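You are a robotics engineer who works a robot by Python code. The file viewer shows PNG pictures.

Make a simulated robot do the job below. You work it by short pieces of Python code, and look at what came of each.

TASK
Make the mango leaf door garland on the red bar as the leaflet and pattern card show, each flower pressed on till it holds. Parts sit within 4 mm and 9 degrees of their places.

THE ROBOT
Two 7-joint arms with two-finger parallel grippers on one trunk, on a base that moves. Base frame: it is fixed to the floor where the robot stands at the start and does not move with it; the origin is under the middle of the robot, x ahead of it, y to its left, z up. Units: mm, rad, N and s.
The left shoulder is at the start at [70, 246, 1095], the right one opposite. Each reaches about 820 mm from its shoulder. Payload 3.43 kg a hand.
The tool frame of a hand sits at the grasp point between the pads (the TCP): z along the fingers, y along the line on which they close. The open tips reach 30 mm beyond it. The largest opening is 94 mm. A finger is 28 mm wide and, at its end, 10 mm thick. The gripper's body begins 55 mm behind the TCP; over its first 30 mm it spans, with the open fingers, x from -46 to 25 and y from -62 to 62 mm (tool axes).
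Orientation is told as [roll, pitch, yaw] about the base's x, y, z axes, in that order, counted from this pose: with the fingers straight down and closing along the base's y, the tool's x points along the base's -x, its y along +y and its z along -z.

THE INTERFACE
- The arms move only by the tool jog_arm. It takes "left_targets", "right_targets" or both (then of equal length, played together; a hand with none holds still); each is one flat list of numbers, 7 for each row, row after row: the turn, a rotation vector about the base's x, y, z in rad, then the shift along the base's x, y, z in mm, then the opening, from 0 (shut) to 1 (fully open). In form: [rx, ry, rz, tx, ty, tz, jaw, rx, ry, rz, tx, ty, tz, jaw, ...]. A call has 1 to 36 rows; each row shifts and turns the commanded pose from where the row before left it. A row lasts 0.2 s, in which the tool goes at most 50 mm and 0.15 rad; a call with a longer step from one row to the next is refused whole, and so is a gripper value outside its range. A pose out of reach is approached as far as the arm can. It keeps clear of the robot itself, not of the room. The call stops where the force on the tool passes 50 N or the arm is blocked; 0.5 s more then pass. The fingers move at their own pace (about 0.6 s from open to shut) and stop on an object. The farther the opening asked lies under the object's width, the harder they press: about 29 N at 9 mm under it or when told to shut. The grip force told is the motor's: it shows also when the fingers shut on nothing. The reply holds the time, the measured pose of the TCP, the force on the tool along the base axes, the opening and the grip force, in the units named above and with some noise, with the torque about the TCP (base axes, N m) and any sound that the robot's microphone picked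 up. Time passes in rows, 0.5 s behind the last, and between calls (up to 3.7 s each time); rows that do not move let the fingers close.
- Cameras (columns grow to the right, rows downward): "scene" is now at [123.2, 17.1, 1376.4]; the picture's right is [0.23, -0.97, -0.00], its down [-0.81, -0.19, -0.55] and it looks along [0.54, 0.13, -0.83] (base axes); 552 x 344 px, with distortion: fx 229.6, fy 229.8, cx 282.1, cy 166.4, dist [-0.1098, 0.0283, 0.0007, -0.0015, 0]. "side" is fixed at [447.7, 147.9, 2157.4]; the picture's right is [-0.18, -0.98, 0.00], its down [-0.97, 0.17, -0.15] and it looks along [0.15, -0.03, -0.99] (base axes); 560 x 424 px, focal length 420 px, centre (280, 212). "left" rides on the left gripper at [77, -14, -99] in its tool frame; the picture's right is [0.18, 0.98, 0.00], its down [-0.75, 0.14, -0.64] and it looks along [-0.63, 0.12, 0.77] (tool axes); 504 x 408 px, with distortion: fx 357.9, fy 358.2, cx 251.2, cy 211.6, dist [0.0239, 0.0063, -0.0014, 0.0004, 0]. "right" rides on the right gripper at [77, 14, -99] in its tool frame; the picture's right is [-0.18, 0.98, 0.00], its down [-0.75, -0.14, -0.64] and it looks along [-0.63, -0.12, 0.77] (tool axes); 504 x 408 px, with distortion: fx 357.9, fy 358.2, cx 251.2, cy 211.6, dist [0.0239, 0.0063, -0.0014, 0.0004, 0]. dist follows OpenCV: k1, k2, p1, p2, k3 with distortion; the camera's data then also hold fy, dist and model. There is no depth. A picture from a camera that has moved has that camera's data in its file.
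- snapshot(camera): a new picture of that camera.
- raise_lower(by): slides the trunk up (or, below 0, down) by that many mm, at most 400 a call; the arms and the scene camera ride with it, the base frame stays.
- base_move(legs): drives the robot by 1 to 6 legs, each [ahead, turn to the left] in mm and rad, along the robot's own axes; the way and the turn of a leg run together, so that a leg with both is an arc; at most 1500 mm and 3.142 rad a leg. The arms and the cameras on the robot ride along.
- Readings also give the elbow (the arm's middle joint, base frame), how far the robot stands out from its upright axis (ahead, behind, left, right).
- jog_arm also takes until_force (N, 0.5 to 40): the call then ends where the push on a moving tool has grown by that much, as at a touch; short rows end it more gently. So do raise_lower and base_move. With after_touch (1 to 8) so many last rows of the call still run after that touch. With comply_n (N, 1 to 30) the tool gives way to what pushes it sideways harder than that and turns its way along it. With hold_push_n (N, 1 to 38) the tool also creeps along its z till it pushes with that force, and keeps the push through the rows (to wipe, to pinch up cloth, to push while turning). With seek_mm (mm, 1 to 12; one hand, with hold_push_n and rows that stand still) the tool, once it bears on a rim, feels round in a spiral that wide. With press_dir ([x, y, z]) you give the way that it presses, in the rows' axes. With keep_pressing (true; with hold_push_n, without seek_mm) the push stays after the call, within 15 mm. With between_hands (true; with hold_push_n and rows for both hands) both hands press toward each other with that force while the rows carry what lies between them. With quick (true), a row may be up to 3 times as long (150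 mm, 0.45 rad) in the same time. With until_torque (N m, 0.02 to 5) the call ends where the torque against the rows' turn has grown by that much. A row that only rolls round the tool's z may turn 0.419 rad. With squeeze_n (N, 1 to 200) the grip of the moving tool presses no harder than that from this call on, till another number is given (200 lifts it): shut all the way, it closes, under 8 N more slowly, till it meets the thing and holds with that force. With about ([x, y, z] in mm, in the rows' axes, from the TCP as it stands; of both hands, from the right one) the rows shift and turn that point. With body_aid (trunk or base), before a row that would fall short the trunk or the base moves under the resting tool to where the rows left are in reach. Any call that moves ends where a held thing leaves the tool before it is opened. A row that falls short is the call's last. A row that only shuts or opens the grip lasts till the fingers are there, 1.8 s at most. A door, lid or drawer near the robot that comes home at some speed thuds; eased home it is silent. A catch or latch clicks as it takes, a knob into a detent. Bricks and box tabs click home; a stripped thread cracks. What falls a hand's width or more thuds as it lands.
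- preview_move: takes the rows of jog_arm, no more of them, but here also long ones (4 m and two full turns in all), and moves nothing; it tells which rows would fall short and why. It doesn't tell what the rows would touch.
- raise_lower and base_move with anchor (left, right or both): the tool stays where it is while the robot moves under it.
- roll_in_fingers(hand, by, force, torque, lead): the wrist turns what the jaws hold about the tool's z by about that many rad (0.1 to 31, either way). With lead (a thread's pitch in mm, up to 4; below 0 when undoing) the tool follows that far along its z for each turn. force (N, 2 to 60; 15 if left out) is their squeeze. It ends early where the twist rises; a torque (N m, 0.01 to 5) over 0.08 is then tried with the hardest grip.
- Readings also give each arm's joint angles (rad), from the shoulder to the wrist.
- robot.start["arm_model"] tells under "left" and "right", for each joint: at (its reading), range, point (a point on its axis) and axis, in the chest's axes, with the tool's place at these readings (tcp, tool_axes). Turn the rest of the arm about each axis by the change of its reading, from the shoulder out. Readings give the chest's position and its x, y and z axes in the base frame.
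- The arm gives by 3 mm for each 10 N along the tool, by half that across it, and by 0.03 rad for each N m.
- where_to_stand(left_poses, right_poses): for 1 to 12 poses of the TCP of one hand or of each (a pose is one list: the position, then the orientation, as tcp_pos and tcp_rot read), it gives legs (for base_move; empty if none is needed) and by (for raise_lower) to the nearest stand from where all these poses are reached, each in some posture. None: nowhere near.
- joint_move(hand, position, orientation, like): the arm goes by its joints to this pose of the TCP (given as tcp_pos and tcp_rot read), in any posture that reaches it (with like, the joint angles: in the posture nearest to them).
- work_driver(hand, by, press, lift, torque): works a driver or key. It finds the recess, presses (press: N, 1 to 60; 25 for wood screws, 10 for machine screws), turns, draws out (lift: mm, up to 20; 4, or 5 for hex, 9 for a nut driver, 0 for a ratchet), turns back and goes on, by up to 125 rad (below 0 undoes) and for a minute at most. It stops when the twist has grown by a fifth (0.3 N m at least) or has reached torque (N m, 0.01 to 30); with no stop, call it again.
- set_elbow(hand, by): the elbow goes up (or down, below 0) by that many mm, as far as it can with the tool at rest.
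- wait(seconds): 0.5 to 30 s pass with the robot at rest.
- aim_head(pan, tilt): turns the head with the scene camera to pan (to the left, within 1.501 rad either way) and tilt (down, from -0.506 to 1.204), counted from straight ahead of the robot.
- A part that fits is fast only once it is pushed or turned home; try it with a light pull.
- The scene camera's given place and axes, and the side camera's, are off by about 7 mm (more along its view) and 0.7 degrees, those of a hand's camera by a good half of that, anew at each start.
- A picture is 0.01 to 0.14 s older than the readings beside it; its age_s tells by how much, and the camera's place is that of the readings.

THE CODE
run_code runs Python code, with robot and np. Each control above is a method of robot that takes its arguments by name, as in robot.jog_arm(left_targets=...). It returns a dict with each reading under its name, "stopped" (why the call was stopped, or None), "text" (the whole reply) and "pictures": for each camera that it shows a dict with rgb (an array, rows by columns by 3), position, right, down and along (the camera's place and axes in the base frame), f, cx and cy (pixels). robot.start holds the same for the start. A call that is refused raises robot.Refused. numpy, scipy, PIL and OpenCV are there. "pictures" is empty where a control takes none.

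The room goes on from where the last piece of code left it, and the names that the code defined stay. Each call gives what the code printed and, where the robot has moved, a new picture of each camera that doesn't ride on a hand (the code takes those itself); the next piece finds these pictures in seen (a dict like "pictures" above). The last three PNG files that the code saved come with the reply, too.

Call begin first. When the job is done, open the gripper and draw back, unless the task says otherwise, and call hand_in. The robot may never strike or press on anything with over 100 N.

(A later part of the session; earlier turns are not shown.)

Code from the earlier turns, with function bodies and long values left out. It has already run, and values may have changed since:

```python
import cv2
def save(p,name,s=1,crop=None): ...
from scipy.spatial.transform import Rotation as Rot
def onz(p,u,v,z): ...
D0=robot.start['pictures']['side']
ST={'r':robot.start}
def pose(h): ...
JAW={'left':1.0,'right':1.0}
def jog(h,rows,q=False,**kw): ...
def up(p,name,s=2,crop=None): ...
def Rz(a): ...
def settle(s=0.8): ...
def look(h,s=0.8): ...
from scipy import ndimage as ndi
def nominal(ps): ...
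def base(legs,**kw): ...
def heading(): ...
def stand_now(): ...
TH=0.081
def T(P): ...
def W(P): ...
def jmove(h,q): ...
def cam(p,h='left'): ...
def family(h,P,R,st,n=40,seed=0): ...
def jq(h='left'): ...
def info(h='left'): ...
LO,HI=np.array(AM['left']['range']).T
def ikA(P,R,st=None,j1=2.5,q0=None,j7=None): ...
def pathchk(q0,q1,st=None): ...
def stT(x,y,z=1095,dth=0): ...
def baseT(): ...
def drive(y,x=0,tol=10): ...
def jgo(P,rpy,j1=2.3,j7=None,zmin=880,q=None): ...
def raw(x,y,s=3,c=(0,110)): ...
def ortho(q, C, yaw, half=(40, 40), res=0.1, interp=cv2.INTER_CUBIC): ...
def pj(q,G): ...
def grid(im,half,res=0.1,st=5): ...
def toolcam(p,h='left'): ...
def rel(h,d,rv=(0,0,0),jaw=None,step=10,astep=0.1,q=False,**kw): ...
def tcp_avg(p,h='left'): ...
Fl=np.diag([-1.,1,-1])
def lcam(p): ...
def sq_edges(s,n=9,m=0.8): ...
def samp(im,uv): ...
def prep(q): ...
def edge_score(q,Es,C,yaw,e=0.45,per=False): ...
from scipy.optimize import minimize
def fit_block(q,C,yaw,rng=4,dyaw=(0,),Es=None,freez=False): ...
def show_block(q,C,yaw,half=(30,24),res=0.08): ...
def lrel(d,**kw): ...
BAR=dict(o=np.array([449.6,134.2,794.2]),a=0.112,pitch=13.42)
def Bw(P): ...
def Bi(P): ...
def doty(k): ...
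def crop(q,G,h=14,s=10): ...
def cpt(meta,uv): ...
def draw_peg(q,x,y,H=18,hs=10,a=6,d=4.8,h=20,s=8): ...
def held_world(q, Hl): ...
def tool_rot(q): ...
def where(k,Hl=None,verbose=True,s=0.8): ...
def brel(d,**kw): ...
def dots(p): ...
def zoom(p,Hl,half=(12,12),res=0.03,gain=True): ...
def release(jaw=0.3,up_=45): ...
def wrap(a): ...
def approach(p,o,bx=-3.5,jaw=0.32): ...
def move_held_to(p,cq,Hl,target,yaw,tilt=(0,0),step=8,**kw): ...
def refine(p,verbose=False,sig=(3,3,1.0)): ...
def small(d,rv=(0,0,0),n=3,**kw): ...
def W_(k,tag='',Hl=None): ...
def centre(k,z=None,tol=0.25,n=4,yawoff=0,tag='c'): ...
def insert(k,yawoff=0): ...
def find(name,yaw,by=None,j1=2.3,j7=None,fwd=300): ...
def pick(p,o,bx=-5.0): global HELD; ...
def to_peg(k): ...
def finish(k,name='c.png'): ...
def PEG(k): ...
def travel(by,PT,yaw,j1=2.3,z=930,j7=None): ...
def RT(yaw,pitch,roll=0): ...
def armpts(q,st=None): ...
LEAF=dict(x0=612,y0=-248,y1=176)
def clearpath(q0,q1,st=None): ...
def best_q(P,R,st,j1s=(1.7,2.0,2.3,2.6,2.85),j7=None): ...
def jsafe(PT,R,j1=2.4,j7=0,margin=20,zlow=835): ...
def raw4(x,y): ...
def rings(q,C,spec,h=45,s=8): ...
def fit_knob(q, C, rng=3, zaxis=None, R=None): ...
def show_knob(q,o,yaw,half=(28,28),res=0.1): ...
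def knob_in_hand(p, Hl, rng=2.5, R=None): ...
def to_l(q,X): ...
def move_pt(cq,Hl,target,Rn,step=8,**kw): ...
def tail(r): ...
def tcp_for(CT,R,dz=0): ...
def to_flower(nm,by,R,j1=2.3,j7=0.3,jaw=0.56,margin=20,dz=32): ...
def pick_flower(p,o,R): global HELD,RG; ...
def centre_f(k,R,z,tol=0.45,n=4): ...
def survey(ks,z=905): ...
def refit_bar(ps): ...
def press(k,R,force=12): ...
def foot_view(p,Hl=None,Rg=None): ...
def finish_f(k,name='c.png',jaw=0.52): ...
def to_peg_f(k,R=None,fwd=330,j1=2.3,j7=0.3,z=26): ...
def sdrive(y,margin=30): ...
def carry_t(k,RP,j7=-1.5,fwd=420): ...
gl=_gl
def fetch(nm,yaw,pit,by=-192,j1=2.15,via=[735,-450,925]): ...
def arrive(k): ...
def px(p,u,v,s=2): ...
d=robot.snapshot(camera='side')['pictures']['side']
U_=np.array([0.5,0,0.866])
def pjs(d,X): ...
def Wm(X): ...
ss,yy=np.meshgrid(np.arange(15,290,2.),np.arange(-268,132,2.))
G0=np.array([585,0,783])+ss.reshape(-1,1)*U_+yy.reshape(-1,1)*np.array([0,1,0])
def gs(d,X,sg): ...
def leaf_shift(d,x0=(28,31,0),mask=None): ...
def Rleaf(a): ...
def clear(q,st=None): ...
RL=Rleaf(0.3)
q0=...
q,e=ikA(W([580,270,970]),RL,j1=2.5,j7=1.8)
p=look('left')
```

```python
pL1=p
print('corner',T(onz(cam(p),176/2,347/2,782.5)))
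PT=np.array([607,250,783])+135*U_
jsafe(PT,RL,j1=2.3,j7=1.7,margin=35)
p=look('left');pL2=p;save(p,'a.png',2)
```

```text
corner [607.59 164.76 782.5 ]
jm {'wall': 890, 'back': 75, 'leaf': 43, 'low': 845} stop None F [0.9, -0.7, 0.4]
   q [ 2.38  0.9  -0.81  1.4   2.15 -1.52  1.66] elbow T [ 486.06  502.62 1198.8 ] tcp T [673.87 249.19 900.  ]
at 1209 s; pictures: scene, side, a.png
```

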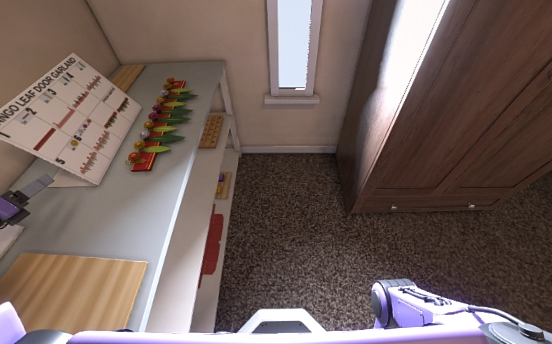

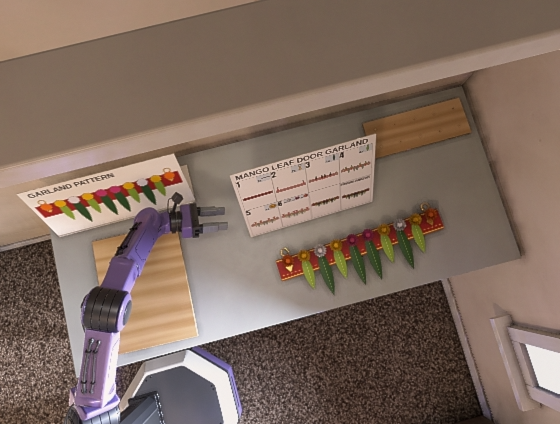

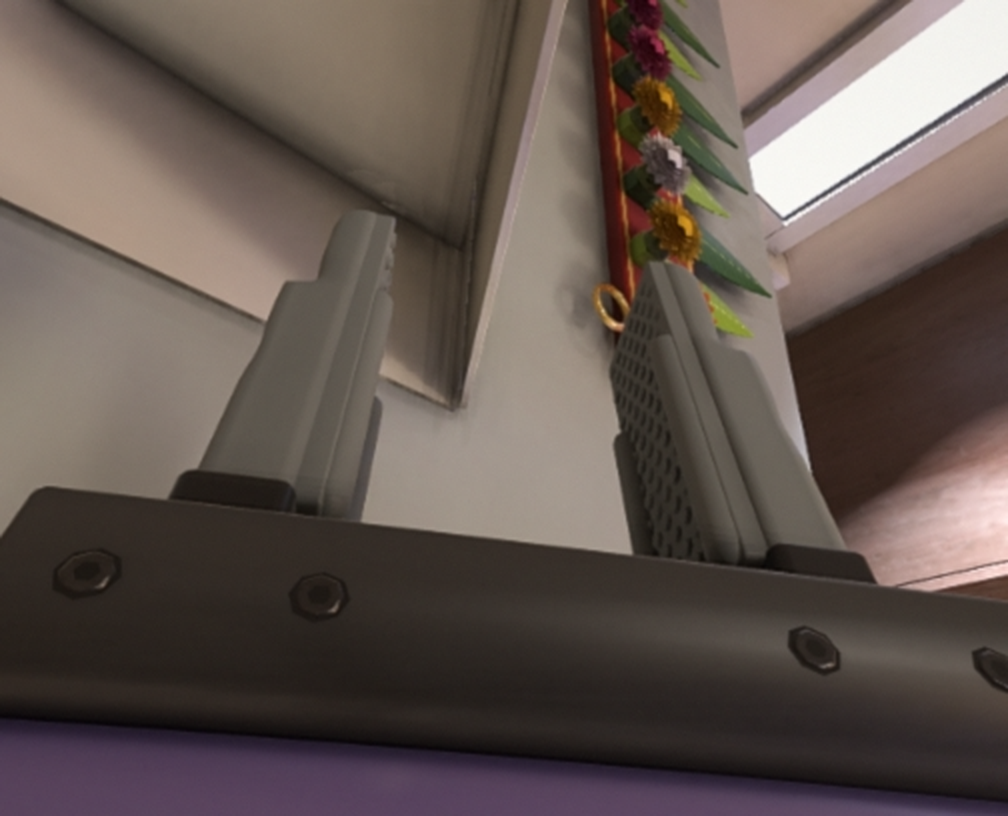

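```python
save(np.hstack([cv2.resize(pL1['rgb'][0:190,10:110],None,fx=5,fy=5,interpolation=cv2.INTER_CUBIC),cv2.resize(pL2['rgb'][20:210,205:305],None,fx=5,fy=5,interpolation=cv2.INTER_CUBIC)]),'a.png')
def eplane(p,pts):
    q=cam(p);c=q['position'];v=[onz(q,u,w,700)-c for u,w in pts];n=np.cross(v[0],v[1]);n/=np.linalg.norm(n);return n,n@c
n1,d1=eplane(pL1,[(26,0),(86,171)]);n2,d2=eplane(pL2,[(279,0),(230.3,202)])
for z in(785,850,900,950):
    X=np.linalg.solve(np.array([n1,n2,[0,0,1]]),[d1,d2,z]);print(T(X))
```

```text
[607.81 168.22 785.  ]
[644.26 169.3  850.  ]
[672.29 170.13 900.  ]
[700.33 170.96 950.  ]
at 1209 s; pictures: a.png
```

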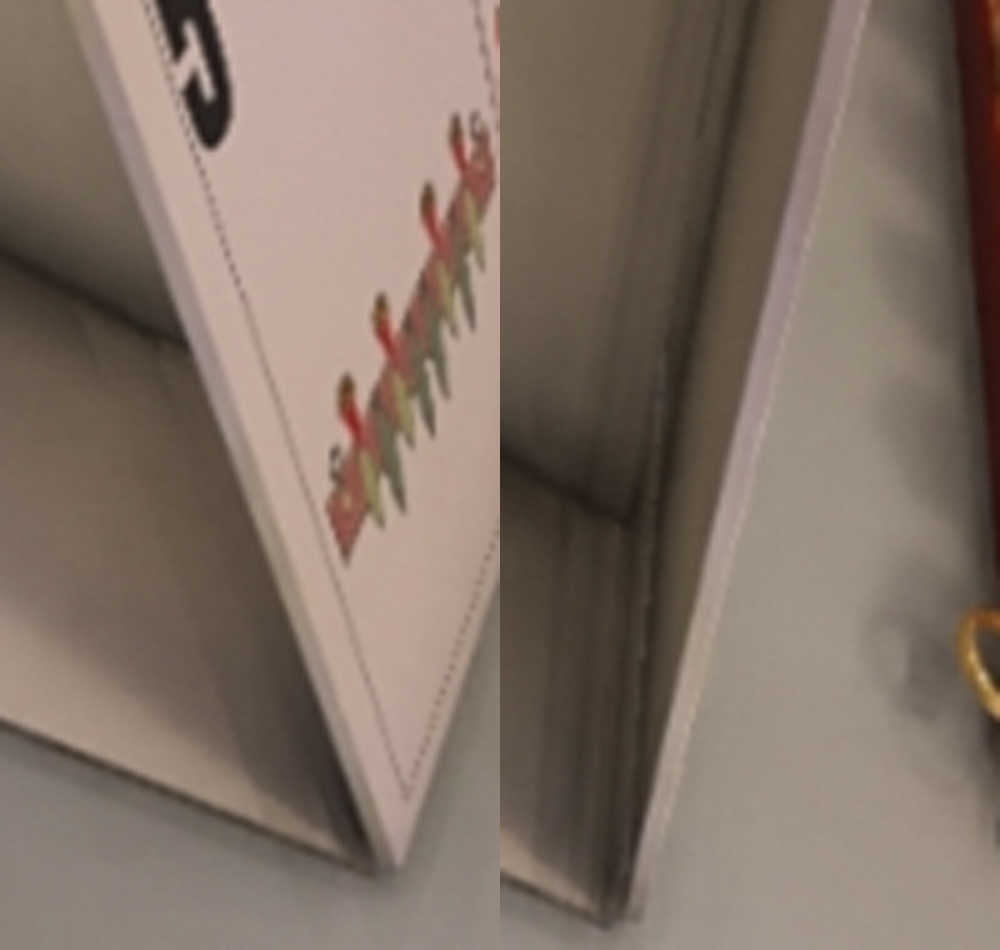

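```python
RL2=Rz(0.03)@Rot.from_rotvec(W([0,-0.012,0])).as_matrix()@RL
print((Rz(-TH)@RL2).round(3))
def goL(PT,R,step=6,**kw):
    p=look('left',0.5);return move_pt(cam(p),[0,1.05,0],W(PT),R,step=step,q=True,**kw)
r=goL([671.0,215,900],RL2,until_force=3,jaw=0.4)
r=goL([672.6,160,900],RL2,step=4,until_force=3)
p=look('left');print(T(held_world(cam(p),[0,1.05,0])),ST['r']['left_force'],r['stopped']);save(p,'a.png',2)
d=robot.snapshot(camera='side')['pictures']['side'];print(leaf_shift(d,mask=G0[:,1]<40))
```

```text
[[ 0.48 -0.87 -0.12]
 [-0.28 -0.03 -0.96]
 [ 0.83  0.49 -0.26]]
[671.34 160.04 900.26] [0.0, -0.1, -0.8] None
(array([25.6, 29.5]), np.float64(0.0294), np.float64(0.991))
at 1217 s; pictures: scene, side, a.png
```

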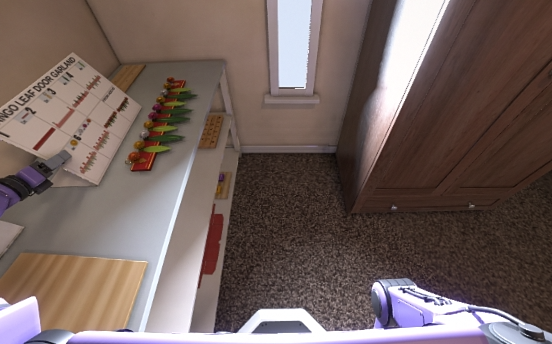

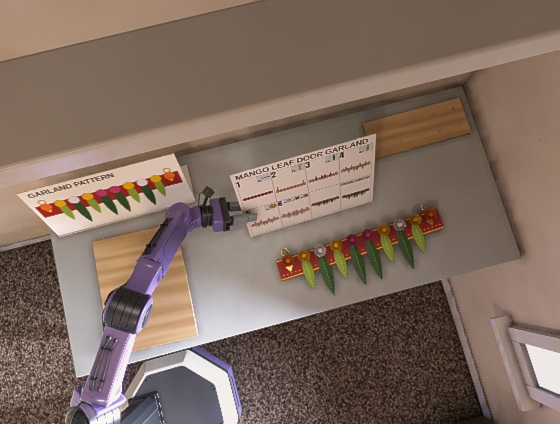

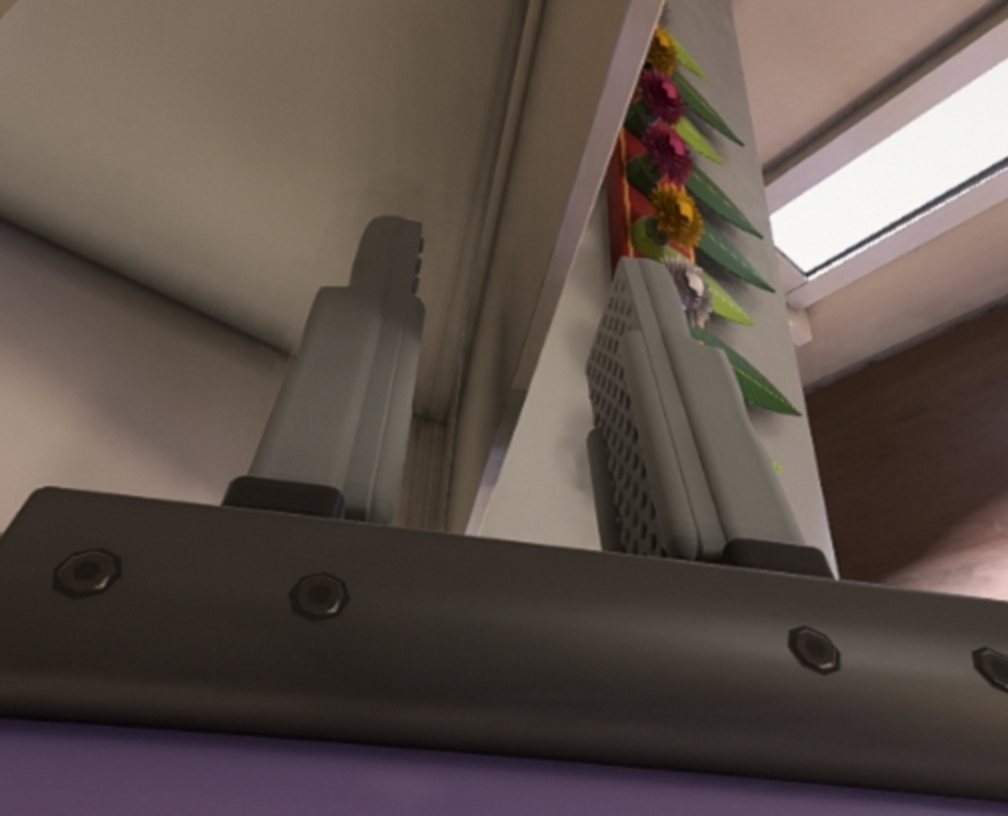

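```python
n3,d3=eplane(p,[(323.3,0),(237.3,268)]);ey=W([0,1,0])
X=np.linalg.solve(np.array([n3,ey,[0,0,1]]),[d3,170.1,900]);print(T(X),to_l(cam(p),X))
off=to_l(cam(p),X)[1]-1.05
if abs(off)>0.7:
    dd=tool_rot(cam(p))@Fl@[0,off,0];jog('left',[[0,0,0]+list(dd/3)+[JAW['left']]]*3,q=True)
r=jog('left',[[0,0,0,0,0,0,0.16]],q=True)
p=look('left');save(p,'b.png',1.5)
r=jog('left',[[0,0,0,0,0,0,0.0]],squeeze_n=20)
p=look('left');save(p,'a.png',1.5);print(ST['r']['left_force'],ST['r'].get('left_torque'))
d=robot.snapshot(camera='side')['pictures']['side'];print(leaf_shift(d,mask=G0[:,1]<40))
```

```text
[671.13 170.1  900.  ] [3.16 0.86 9.55]
left t 1218.9 pos [656.8 213.1 899.7] rot [1.1, 0.985, 2.7] F [0.0, -0.7, 1.1] w 7.5 gf 21.6 stop None
[1.1, -0.7, 1.7] None
(array([25.1, 29.6]), np.float64(0.0315), np.float64(0.99))
at 1220 s; pictures: scene, side, b.png, a.png
```

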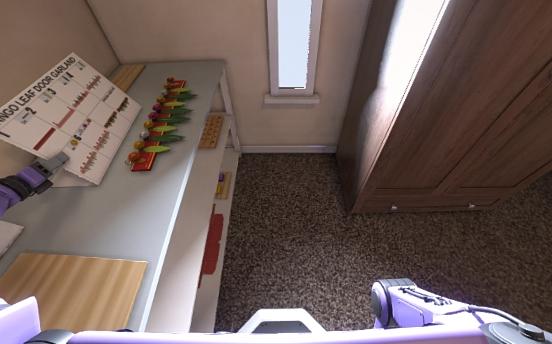

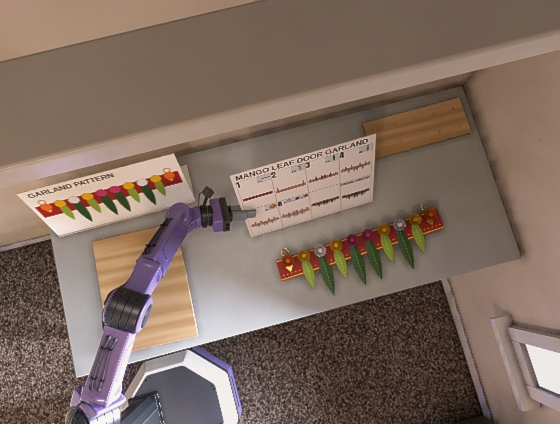

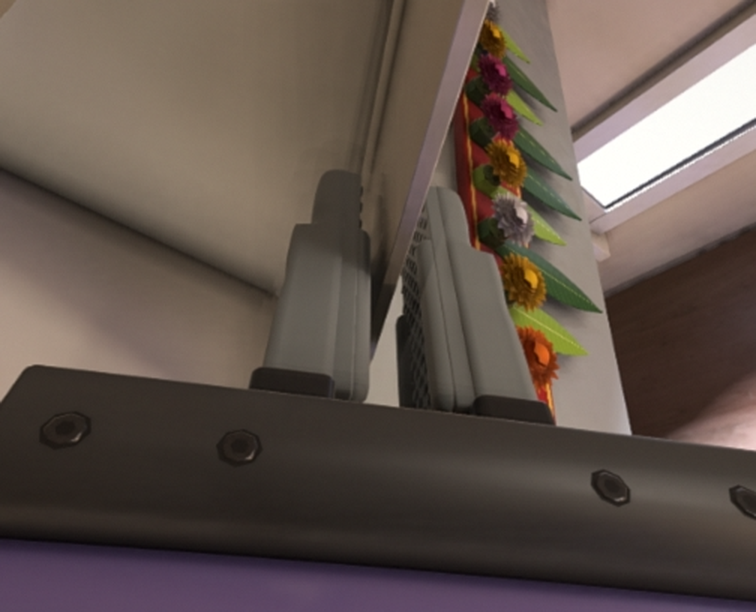

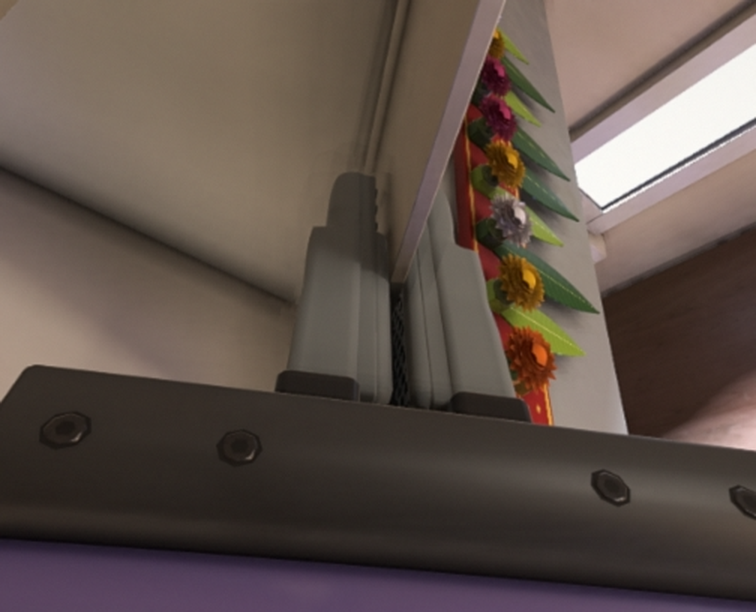

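```python
def leaf_step(frac):
    d=robot.snapshot(camera='side')['pictures']['side'];sh,th,c_=leaf_shift(d,x0=ST.get('lx',(25,29,6)),mask=G0[:,1]<40)
    c=np.array([680,-69,0]);P=T(pose('left')[0]);Po=c+Rz(-th)@(P-c-[sh[0],sh[1],0]);dd=(Po-P)*frac;dd[2]=0
    r=rel('left',W(dd),[0,0,-th*frac],step=1.5,until_force=8)
    settle(0.8);d=robot.snapshot(camera='side')['pictures']['side'];x=(sh[0]*(1-frac),sh[1]*(1-frac),th*200*(1-frac));o=leaf_shift(d,x0=x,mask=G0[:,1]<40);ST['lx']=(o[0][0],o[0][1],o[1]*200);print(dd,o,ST['r']['left_force'])
leaf_step(0.5)
p=look('left');save(p,'a.png',1.5)
```

```text
left t 1222.5 pos [649.  198.9 898.9] rot [1.098, 0.984, 2.689] F [0.6, 1.7, -0.3] w 7.3 gf 22.0 stop None
[ -9.4  -14.33   0.  ] (array([16.3, 15.7]), np.float64(0.0334), np.float64(0.989)) [0.4, 0.4, 0.7]
at 1224 s; pictures: scene, side, a.png
```

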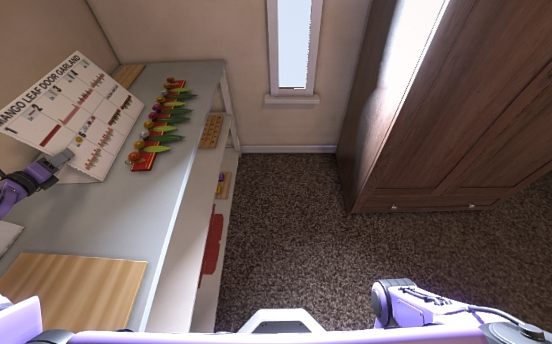

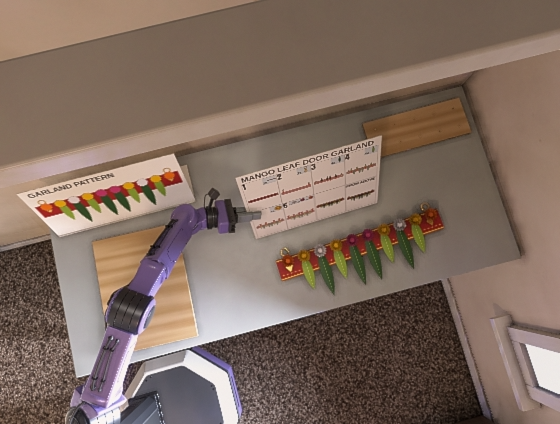

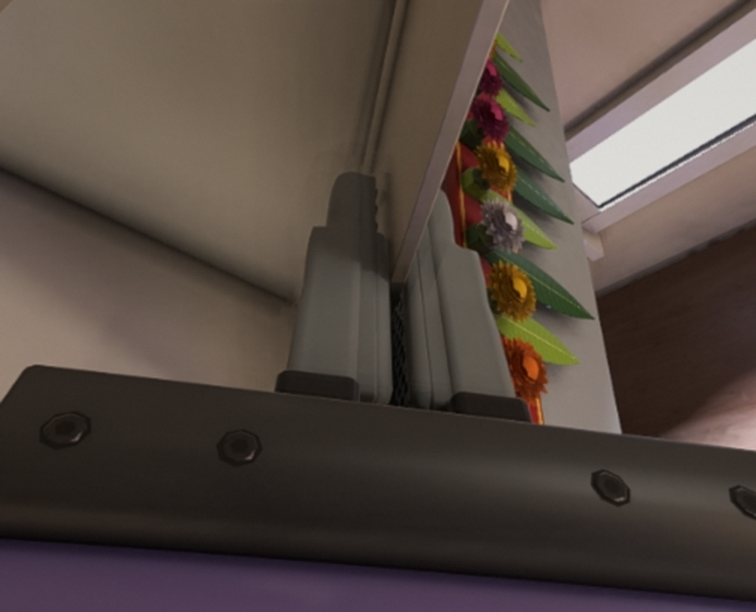

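```python
leaf_step(1.0)
p=look('left');save(p,'a.png',1.5)
```

```text
left t 1226.9 pos [641.3 184.5 899.6] rot [1.096, 0.985, 2.658] F [1.8, -0.3, 2.3] w 7.3 gf 21.7 stop None
[ -9.66 -14.69   0.  ] (array([1. , 0.6]), np.float64(0.0035), np.float64(0.987)) [1.3, 0.1, 1.0]
at 1229 s; pictures: scene, side, a.png
```

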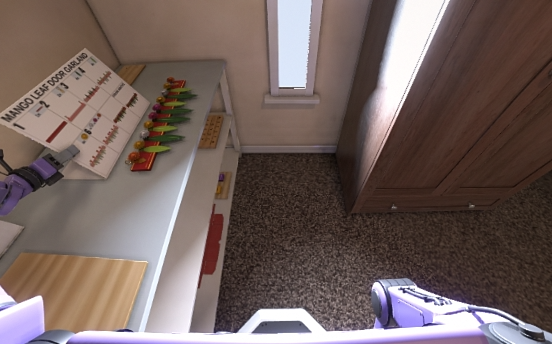

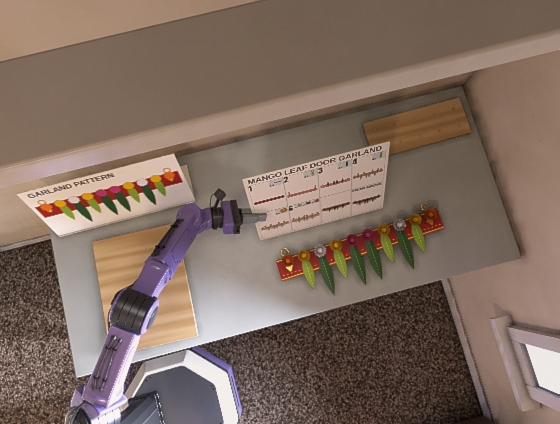

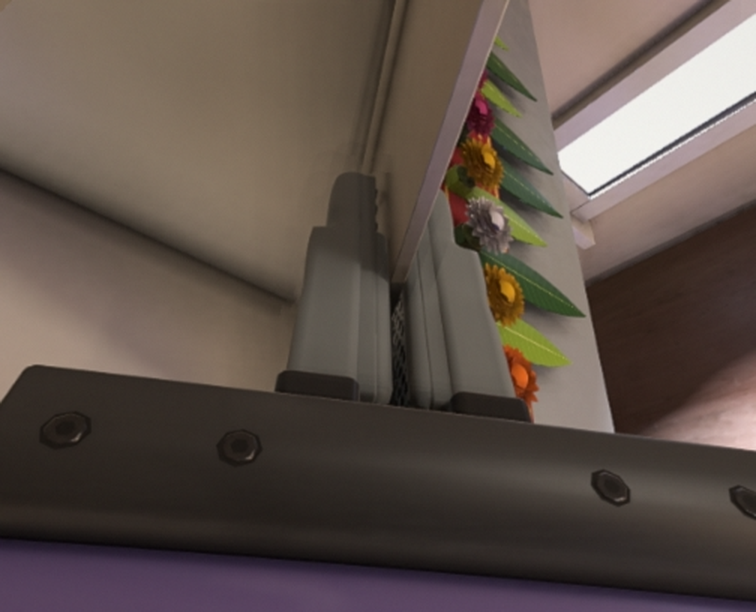

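```python
jog('left',[[0,0,0,0,0,0,0.42]],q=True);settle(0.6)
r=rel('left',W([0,100,0]),step=6,until_force=4)
LEAF.update(x0=583,y0=-282,y1=143)
d=robot.snapshot(camera='side')['pictures']['side'];print(leaf_shift(d,x0=(1,1,1)),clear(jq()))
p=look('left');save(p,'a.png',1.5)
```

```text
left t 1234.4 pos [630.1 282.  900.6] rot [1.099, 0.984, 2.649] F [0.7, -0.2, 0.6] w 39.4 gf 0.1 stop None
(array([1.7, 0.6]), np.float64(0.003), np.float64(0.982)) {'wall': 873, 'back': 91, 'leaf': 63, 'low': 845}
at 1235 s; pictures: scene, side, a.png
```

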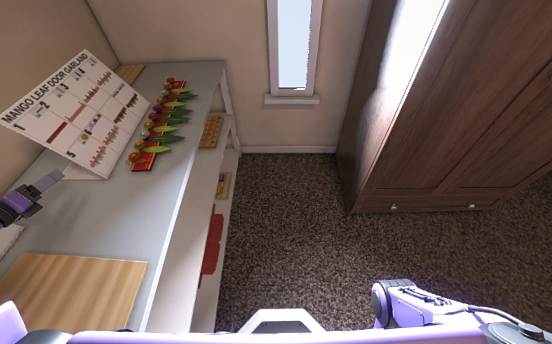

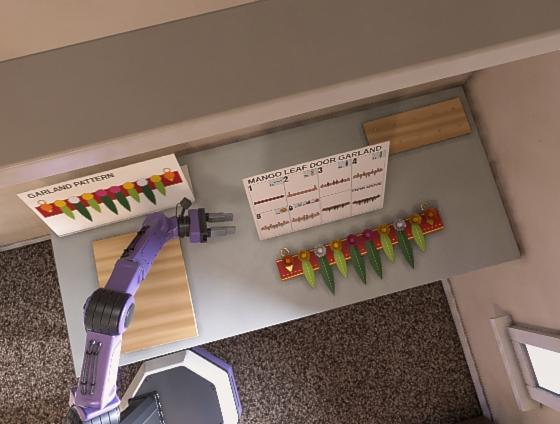

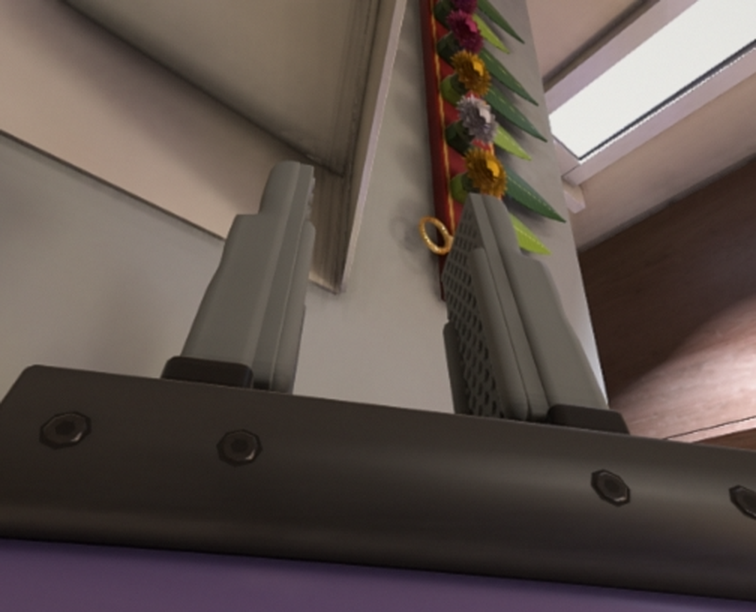

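```python
jsafe([570,275,975],RL,j1=2.5,j7=1.7,margin=40)
RS=RT(BAR['a']-TH,-0.1)
jsafe([480,baseT()[1]-340,950],RS,j1=2.4,j7=0.3,margin=40)
rel('left',[0,0,0],jaw=1.0,q=True)
print(clear(jq()))
SVp=[]
for k in(2,4.3,6.7,9):
    y=T(Bw(PEG(1)+(PEG(10)-PEG(1))*(k-1)/9))[1]
    sdrive(y+340);p=look('left');SVp.append(p)
save(np.vstack([np.hstack([pp['rgb'][::-1,::-1][110:] for pp in SVp[i:i+2]]) for i in(0,2)]),'a.png',1.8)
```

```text
jm {'wall': 873, 'back': 91, 'leaf': 58, 'low': 845} stop None F [0.3, -0.4, -0.4]
   q [ 2.6   0.48 -1.01  1.97  2.34 -1.65  1.59] elbow T [ 405.53  485.68 1294.3 ] tcp T [569.31 274.94 975.7 ]
Traceback (most recent call last):
  File "code140", line 4, in <module>
    jsafe([480,baseT()[1]-340,950],RS,j1=2.4,j7=0.3,margin=40)
    ~~~~~^^^^^^^^^^^^^^^^^^^^^^^^^^^^^^^^^^^^^^^^^^^^^^^^^^^^^
  File "code70", line 5, in jsafe
    r=upd(robot.joint_move(hand='left',position=[float(v) for v in P],orientation=[float(v) for v in rpyof(R)],like=[float(v) for v in q]))
          ~~~~~~~~~~~~~~~~^^^^^^^^^^^^^^^^^^^^^^^^^^^^^^^^^^^^^^^^^^^^^^^^^^^^^^^^^^^^^^^^^^^^^^^^^^^^^^^^^^^^^^^^^^^^^^^^^^^^^^^^^^^^^^^^
Refused: it found no way there; nothing moved
at 1237 s; pictures: scene, side
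```

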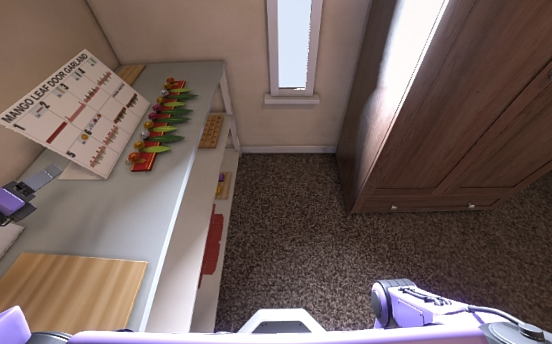

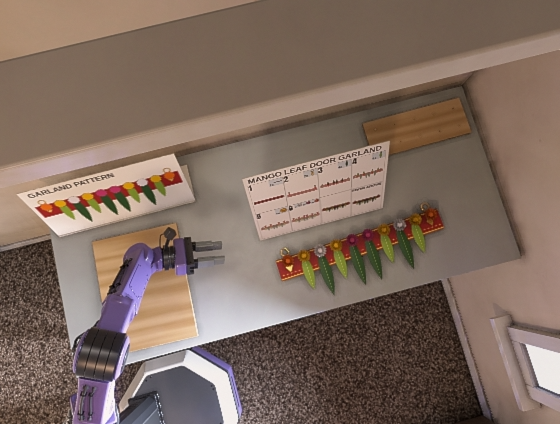

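```python
jsafe([500,baseT()[1]-330,935],RT(-0.82,-0.15),j1=2.4,j7=-0.7,margin=40)
RS=RT(BAR['a']-TH,0)
q,e=ikA(W([490,baseT()[1]-330,930]),RS,j1=2.45,j7=0.3);print(q.round(2),clear(q))
jsafe([490,baseT()[1]-330,930],RS,j1=2.45,j7=0.3,margin=40)
rel('left',[0,0,0],jaw=1.0,q=True)
print(clear(jq()))
SVp=[]
for k in(2,4.3,6.7,9):
    y=T(Bw(PEG(1)+(PEG(10)-PEG(1))*(k-1)/9))[1]
    sdrive(y+330);p=look('left');SVp.append(p)
save(np.vstack([np.hstack([pp['rgb'][::-1,::-1][110:] for pp in SVp[i:i+2]]) for i in(0,2)]),'a.png',1.8)
```

```text
jm {'wall': 917, 'back': 203, 'leaf': 127, 'low': 891} stop None F [0.2, -0.6, -0.1]
   q [ 2.45 -0.25 -1.    2.21  1.31 -0.96 -0.58] elbow T [ 203.56  434.96 1308.7 ] tcp T [498.6  366.66 935.7 ]
[ 2.45 -0.19 -0.96  2.13  1.16 -1.07  0.49] {'wall': 979, 'back': 285, 'leaf': 215, 'low': 900}
jm {'wall': 970, 'back': 262, 'leaf': 215, 'low': 900} stop None F [-0.7, 0.4, 0.5]
   q [ 2.48 -0.17 -0.95  2.13  1.11 -1.05  0.51] elbow T [ 221.62  436.2  1315.9 ] tcp T [489.47 366.7  929.7 ]
{'wall': 973, 'back': 284, 'leaf': 209, 'low': 900}
drive clear {'wall': 621, 'back': 286, 'leaf': 127, 'low': 900}
drive -> [3.473, 344.348, 0.006] stop None
drive clear {'wall': 497, 'back': 379, 'leaf': 126, 'low': 901}
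drive -> [5.013, 226.136, 0.006] stop None
drive clear {'wall': 368, 'back': 386, 'leaf': 124, 'low': 901}
drive -> [4.414, 95.155, 0.006] stop None
drive clear {'wall': 244, 'back': 387, 'leaf': 125, 'low': 900}
drive -> [6.778, -27.739, 0.006] stop None
at 1255 s; pictures: scene, side, a.png
```

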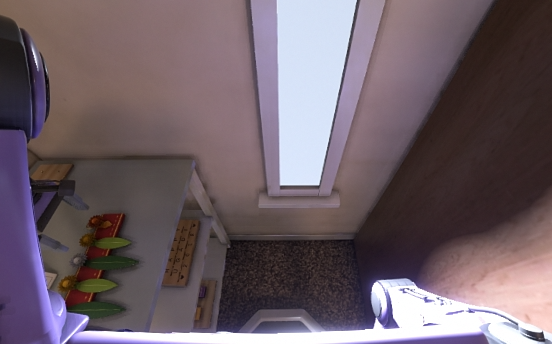

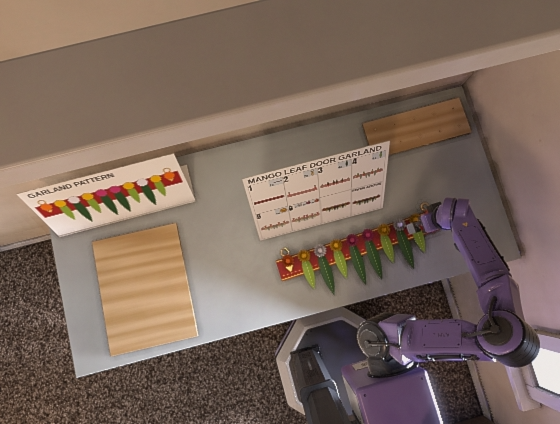

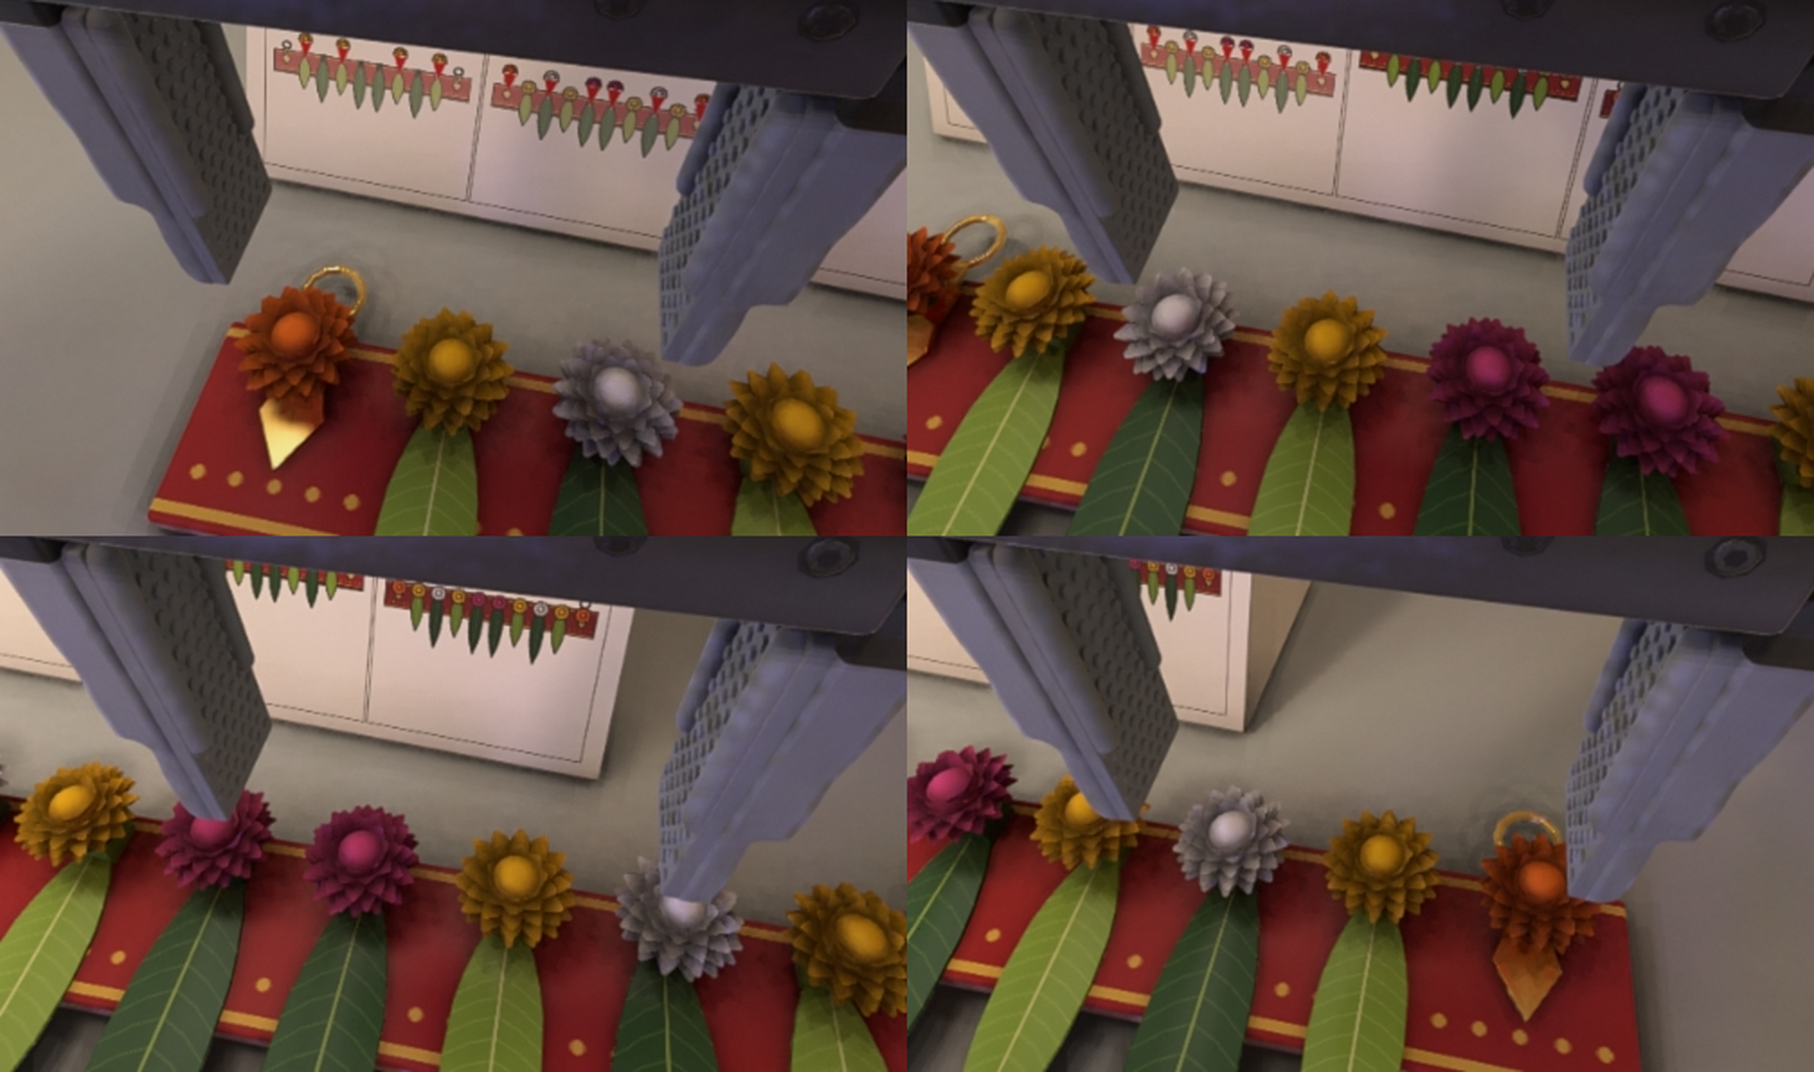

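```python
Q=[refine(p,True,sig=(4,4,1)) for p in SVp]
ims=[]
for k,i in[(1,0),(2,0),(3,0),(3,1),(4,1),(5,1),(6,1),(6,2),(7,2),(8,3),(9,3),(10,3)]:
    o=fit_knob(Q[i],Bw(PEG(k)+[0,0,31.5]));print(k,i,np.round(Bi(o[0])-PEG(k),1)[:2],np.round(o[1:],2))
for k,i in[(1,0),(2,1),(3,1),(4,1),(5,2),(6,2),(7,2),(8,3),(9,3),(10,3)]:
    im=ortho(Q[i],Bw(PEG(k)+[-20,0,4]),BAR['a'],(70,22),0.25).astype(float);im=np.clip(im*1.7,0,255).astype(np.uint8).copy();h,w=im.shape[:2]
    for yv in range(0,h,12): cv2.circle(im,(w//2,yv),1,(0,255,255),-1)
    ims.append(im)
save(np.hstack(ims),'a.png',1)
```

```text
dots [0, 1, 2, 3, 4] shift [ 0.21 -0.23  0.1 ] 0.0018 rms 0.04
dots [4, 8, 12, 16] shift [ 0.61 -0.45 -0.05] 0.0027 rms 0.09
dots [16, 20, 24, 28] shift [-0.15 -0.07  0.28] 0.0022 rms 0.1
dots [24, 28, 32, 36, 37, 38, 39, 40] shift [ 0.44 -0.56 -0.25] 0.0023 rms 0.12
1 0 [-0.  1.] [6.43 0.88]
2 0 [0.3 0.4] [6.33 0.93]
3 0 [0.6 0.4] [6.1  0.96]
3 1 [0.1 1.1] [6.4  0.95]
4 1 [-0.5  1.3] [6.62 0.9 ]
5 1 [0.4 0.1] [6.29 0.93]
6 1 [ 0.1 -0.5] [6.45 0.93]
6 2 [-0.4  1.3] [6.61 0.92]
7 2 [0.3 0.8] [6.37 0.93]
8 3 [-0.3  1.3] [6.43 0.96]
9 3 [0.2 1. ] [6.38 0.93]
10 3 [0.4 0.8] [6.31 0.89]
at 1255 s; pictures: a.png
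```

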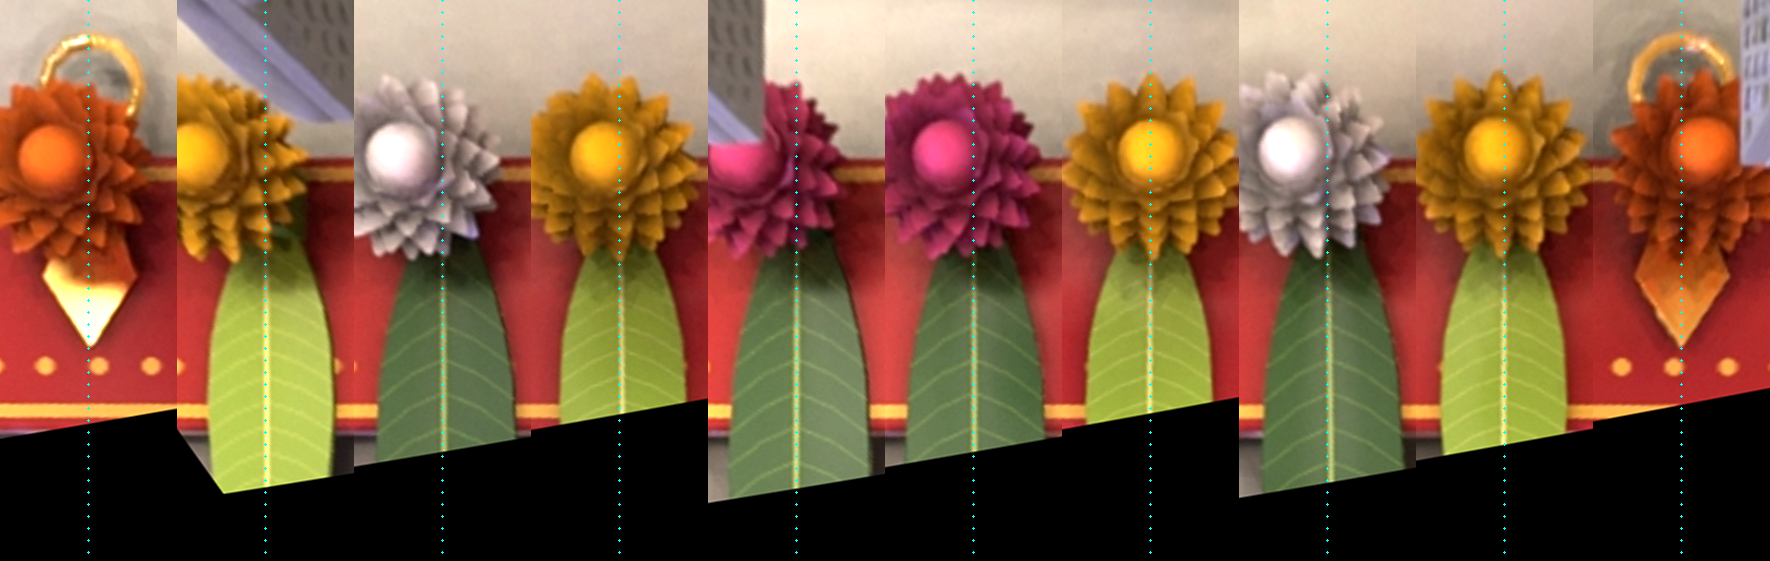

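```python
R=RT(BAR['a']-TH-1.45,-0.3);pk=T(Bw(PEG(7)))
rel('left',[0,0,0],jaw=0.54,q=True)
jsafe([pk[0],baseT()[1]-410,920],R,j1=2.4,j7=-1.35,margin=40)
sdrive(pk[1]+410)
G=gl(R);C=Bw(PEG(7)+[-0.4,0,25.5])
jsafe(T(C+[0,0,32]-R@Fl@G),R,j1=2.25,j7=-1.5,zlow=825,margin=40)
p=look('left');q=refine(p,True);move_pt(q,G,C+[0,0,14],R,step=5,until_force=3,q=True)
p=look('left');q=refine(p,True);r=move_pt(q,G,C,R,step=2,until_force=3,q=True);print(r['stopped'])
p=look('left');o=fit_knob(cam(p),Bw(PEG(7)+[0,0,31.5]),3);h1=to_l(cam(p),[o[0][0],o[0][1],819.5]);print(h1,clear(jq()));up(p,'a.png',2,(0,110,504,408))
```

```text
jm {'wall': 199, 'back': 348, 'leaf': 125, 'low': 886} stop None F [0.7, 0.6, -0.1]
   q [ 2.45 -0.08 -0.89  2.03  1.43 -0.89 -1.2 ] elbow T [ 253.12 -296.75 1307.1 ] tcp T [ 513.74 -438.    920.1 ]
drive clear {'wall': 198, 'back': 353, 'leaf': 82, 'low': 887}
drive -> [4.291, 160.379, 0.002] stop None
jm {'wall': 387, 'back': 354, 'leaf': 62, 'low': 842} stop None F [-1.1, -0.3, -0.2]
   q [ 2.31 -0.07 -0.88  2.05  1.65 -0.89 -1.36] elbow T [ 253.39 -136.45 1276.7 ] tcp T [ 510.46 -243.7   875.6 ]
dots [28] shift [ 0.5  -0.23  0.02] 0.0001 rms 0.0
None
[  0.98   2.12 -24.11] {'wall': 393, 'back': 355, 'leaf': 46, 'low': 810}
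at 1268 s; pictures: scene, side, a.png
```

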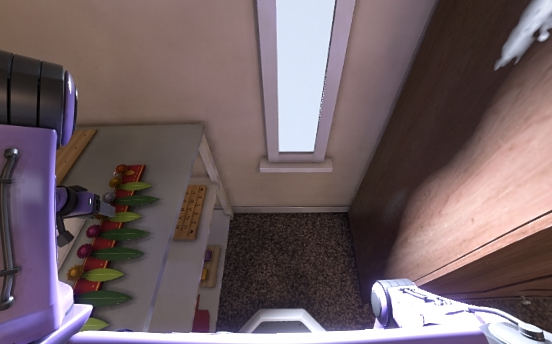

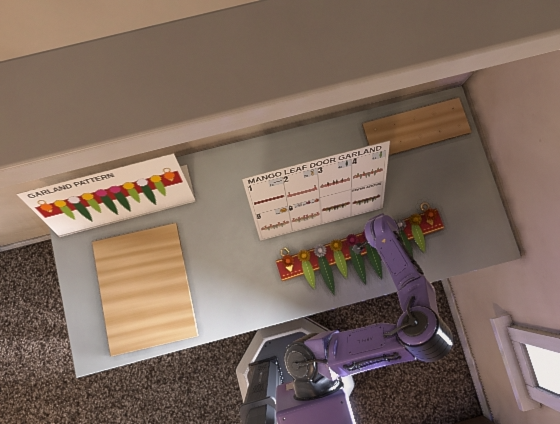

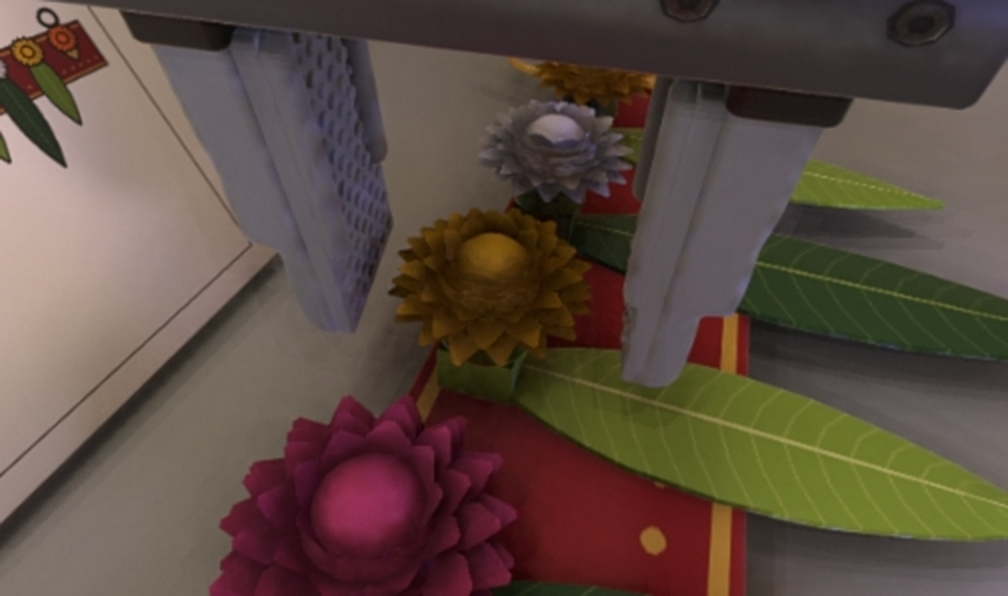

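```python
dd=tool_rot(cam(p))@Fl@[0,1.0,0];jog('left',[[0,0,0]+list(dd/3)+[JAW['left']]]*3,q=True)
jog('left',[[0,0,0,0,0,0,0]],squeeze_n=20,q=True)
pa=look('left',1.5);Fa=ST['r']['left_force'];za=pose('left')[0][2]
r=rel('left',[0,0,3],step=0.5,until_force=3)
pb=look('left',1.5);Fb=ST['r']['left_force'];zb=pose('left')[0][2]
print(Fa,Fb,za,zb,'dots',dots(pa),dots(pb))
save(np.hstack([pp['rgb'][::-1,::-1][190:340,170:330] for pp in(pa,pb)]),'a.png',5)
```

```text
left t 1272.9 pos [ 529.3 -202.9  842.4] rot [-0.002, -0.297, -1.324] F [-0.7, 1.9, 0.2] w 39.9 gf 19.7 stop stopped in row 6 (left hand): the force on the tool changed by as much as was asked; the commanded pose now lies on the row's line, as far along as the tool got
[0.3, -0.3, 0.3] [-0.6, 0.2, 0.5] 842.3 842.4 dots [[172.99  25.29 131.57]
 [160.29 131.61  53.21]
 [464.99 270.57  22.  ]] [[173.17  25.12 131.58]
 [160.24 131.56  53.36]
 [212.75 147.41  26.62]
 [466.5  270.49  18.05]]
at 1274 s; pictures: scene, side, a.png
```

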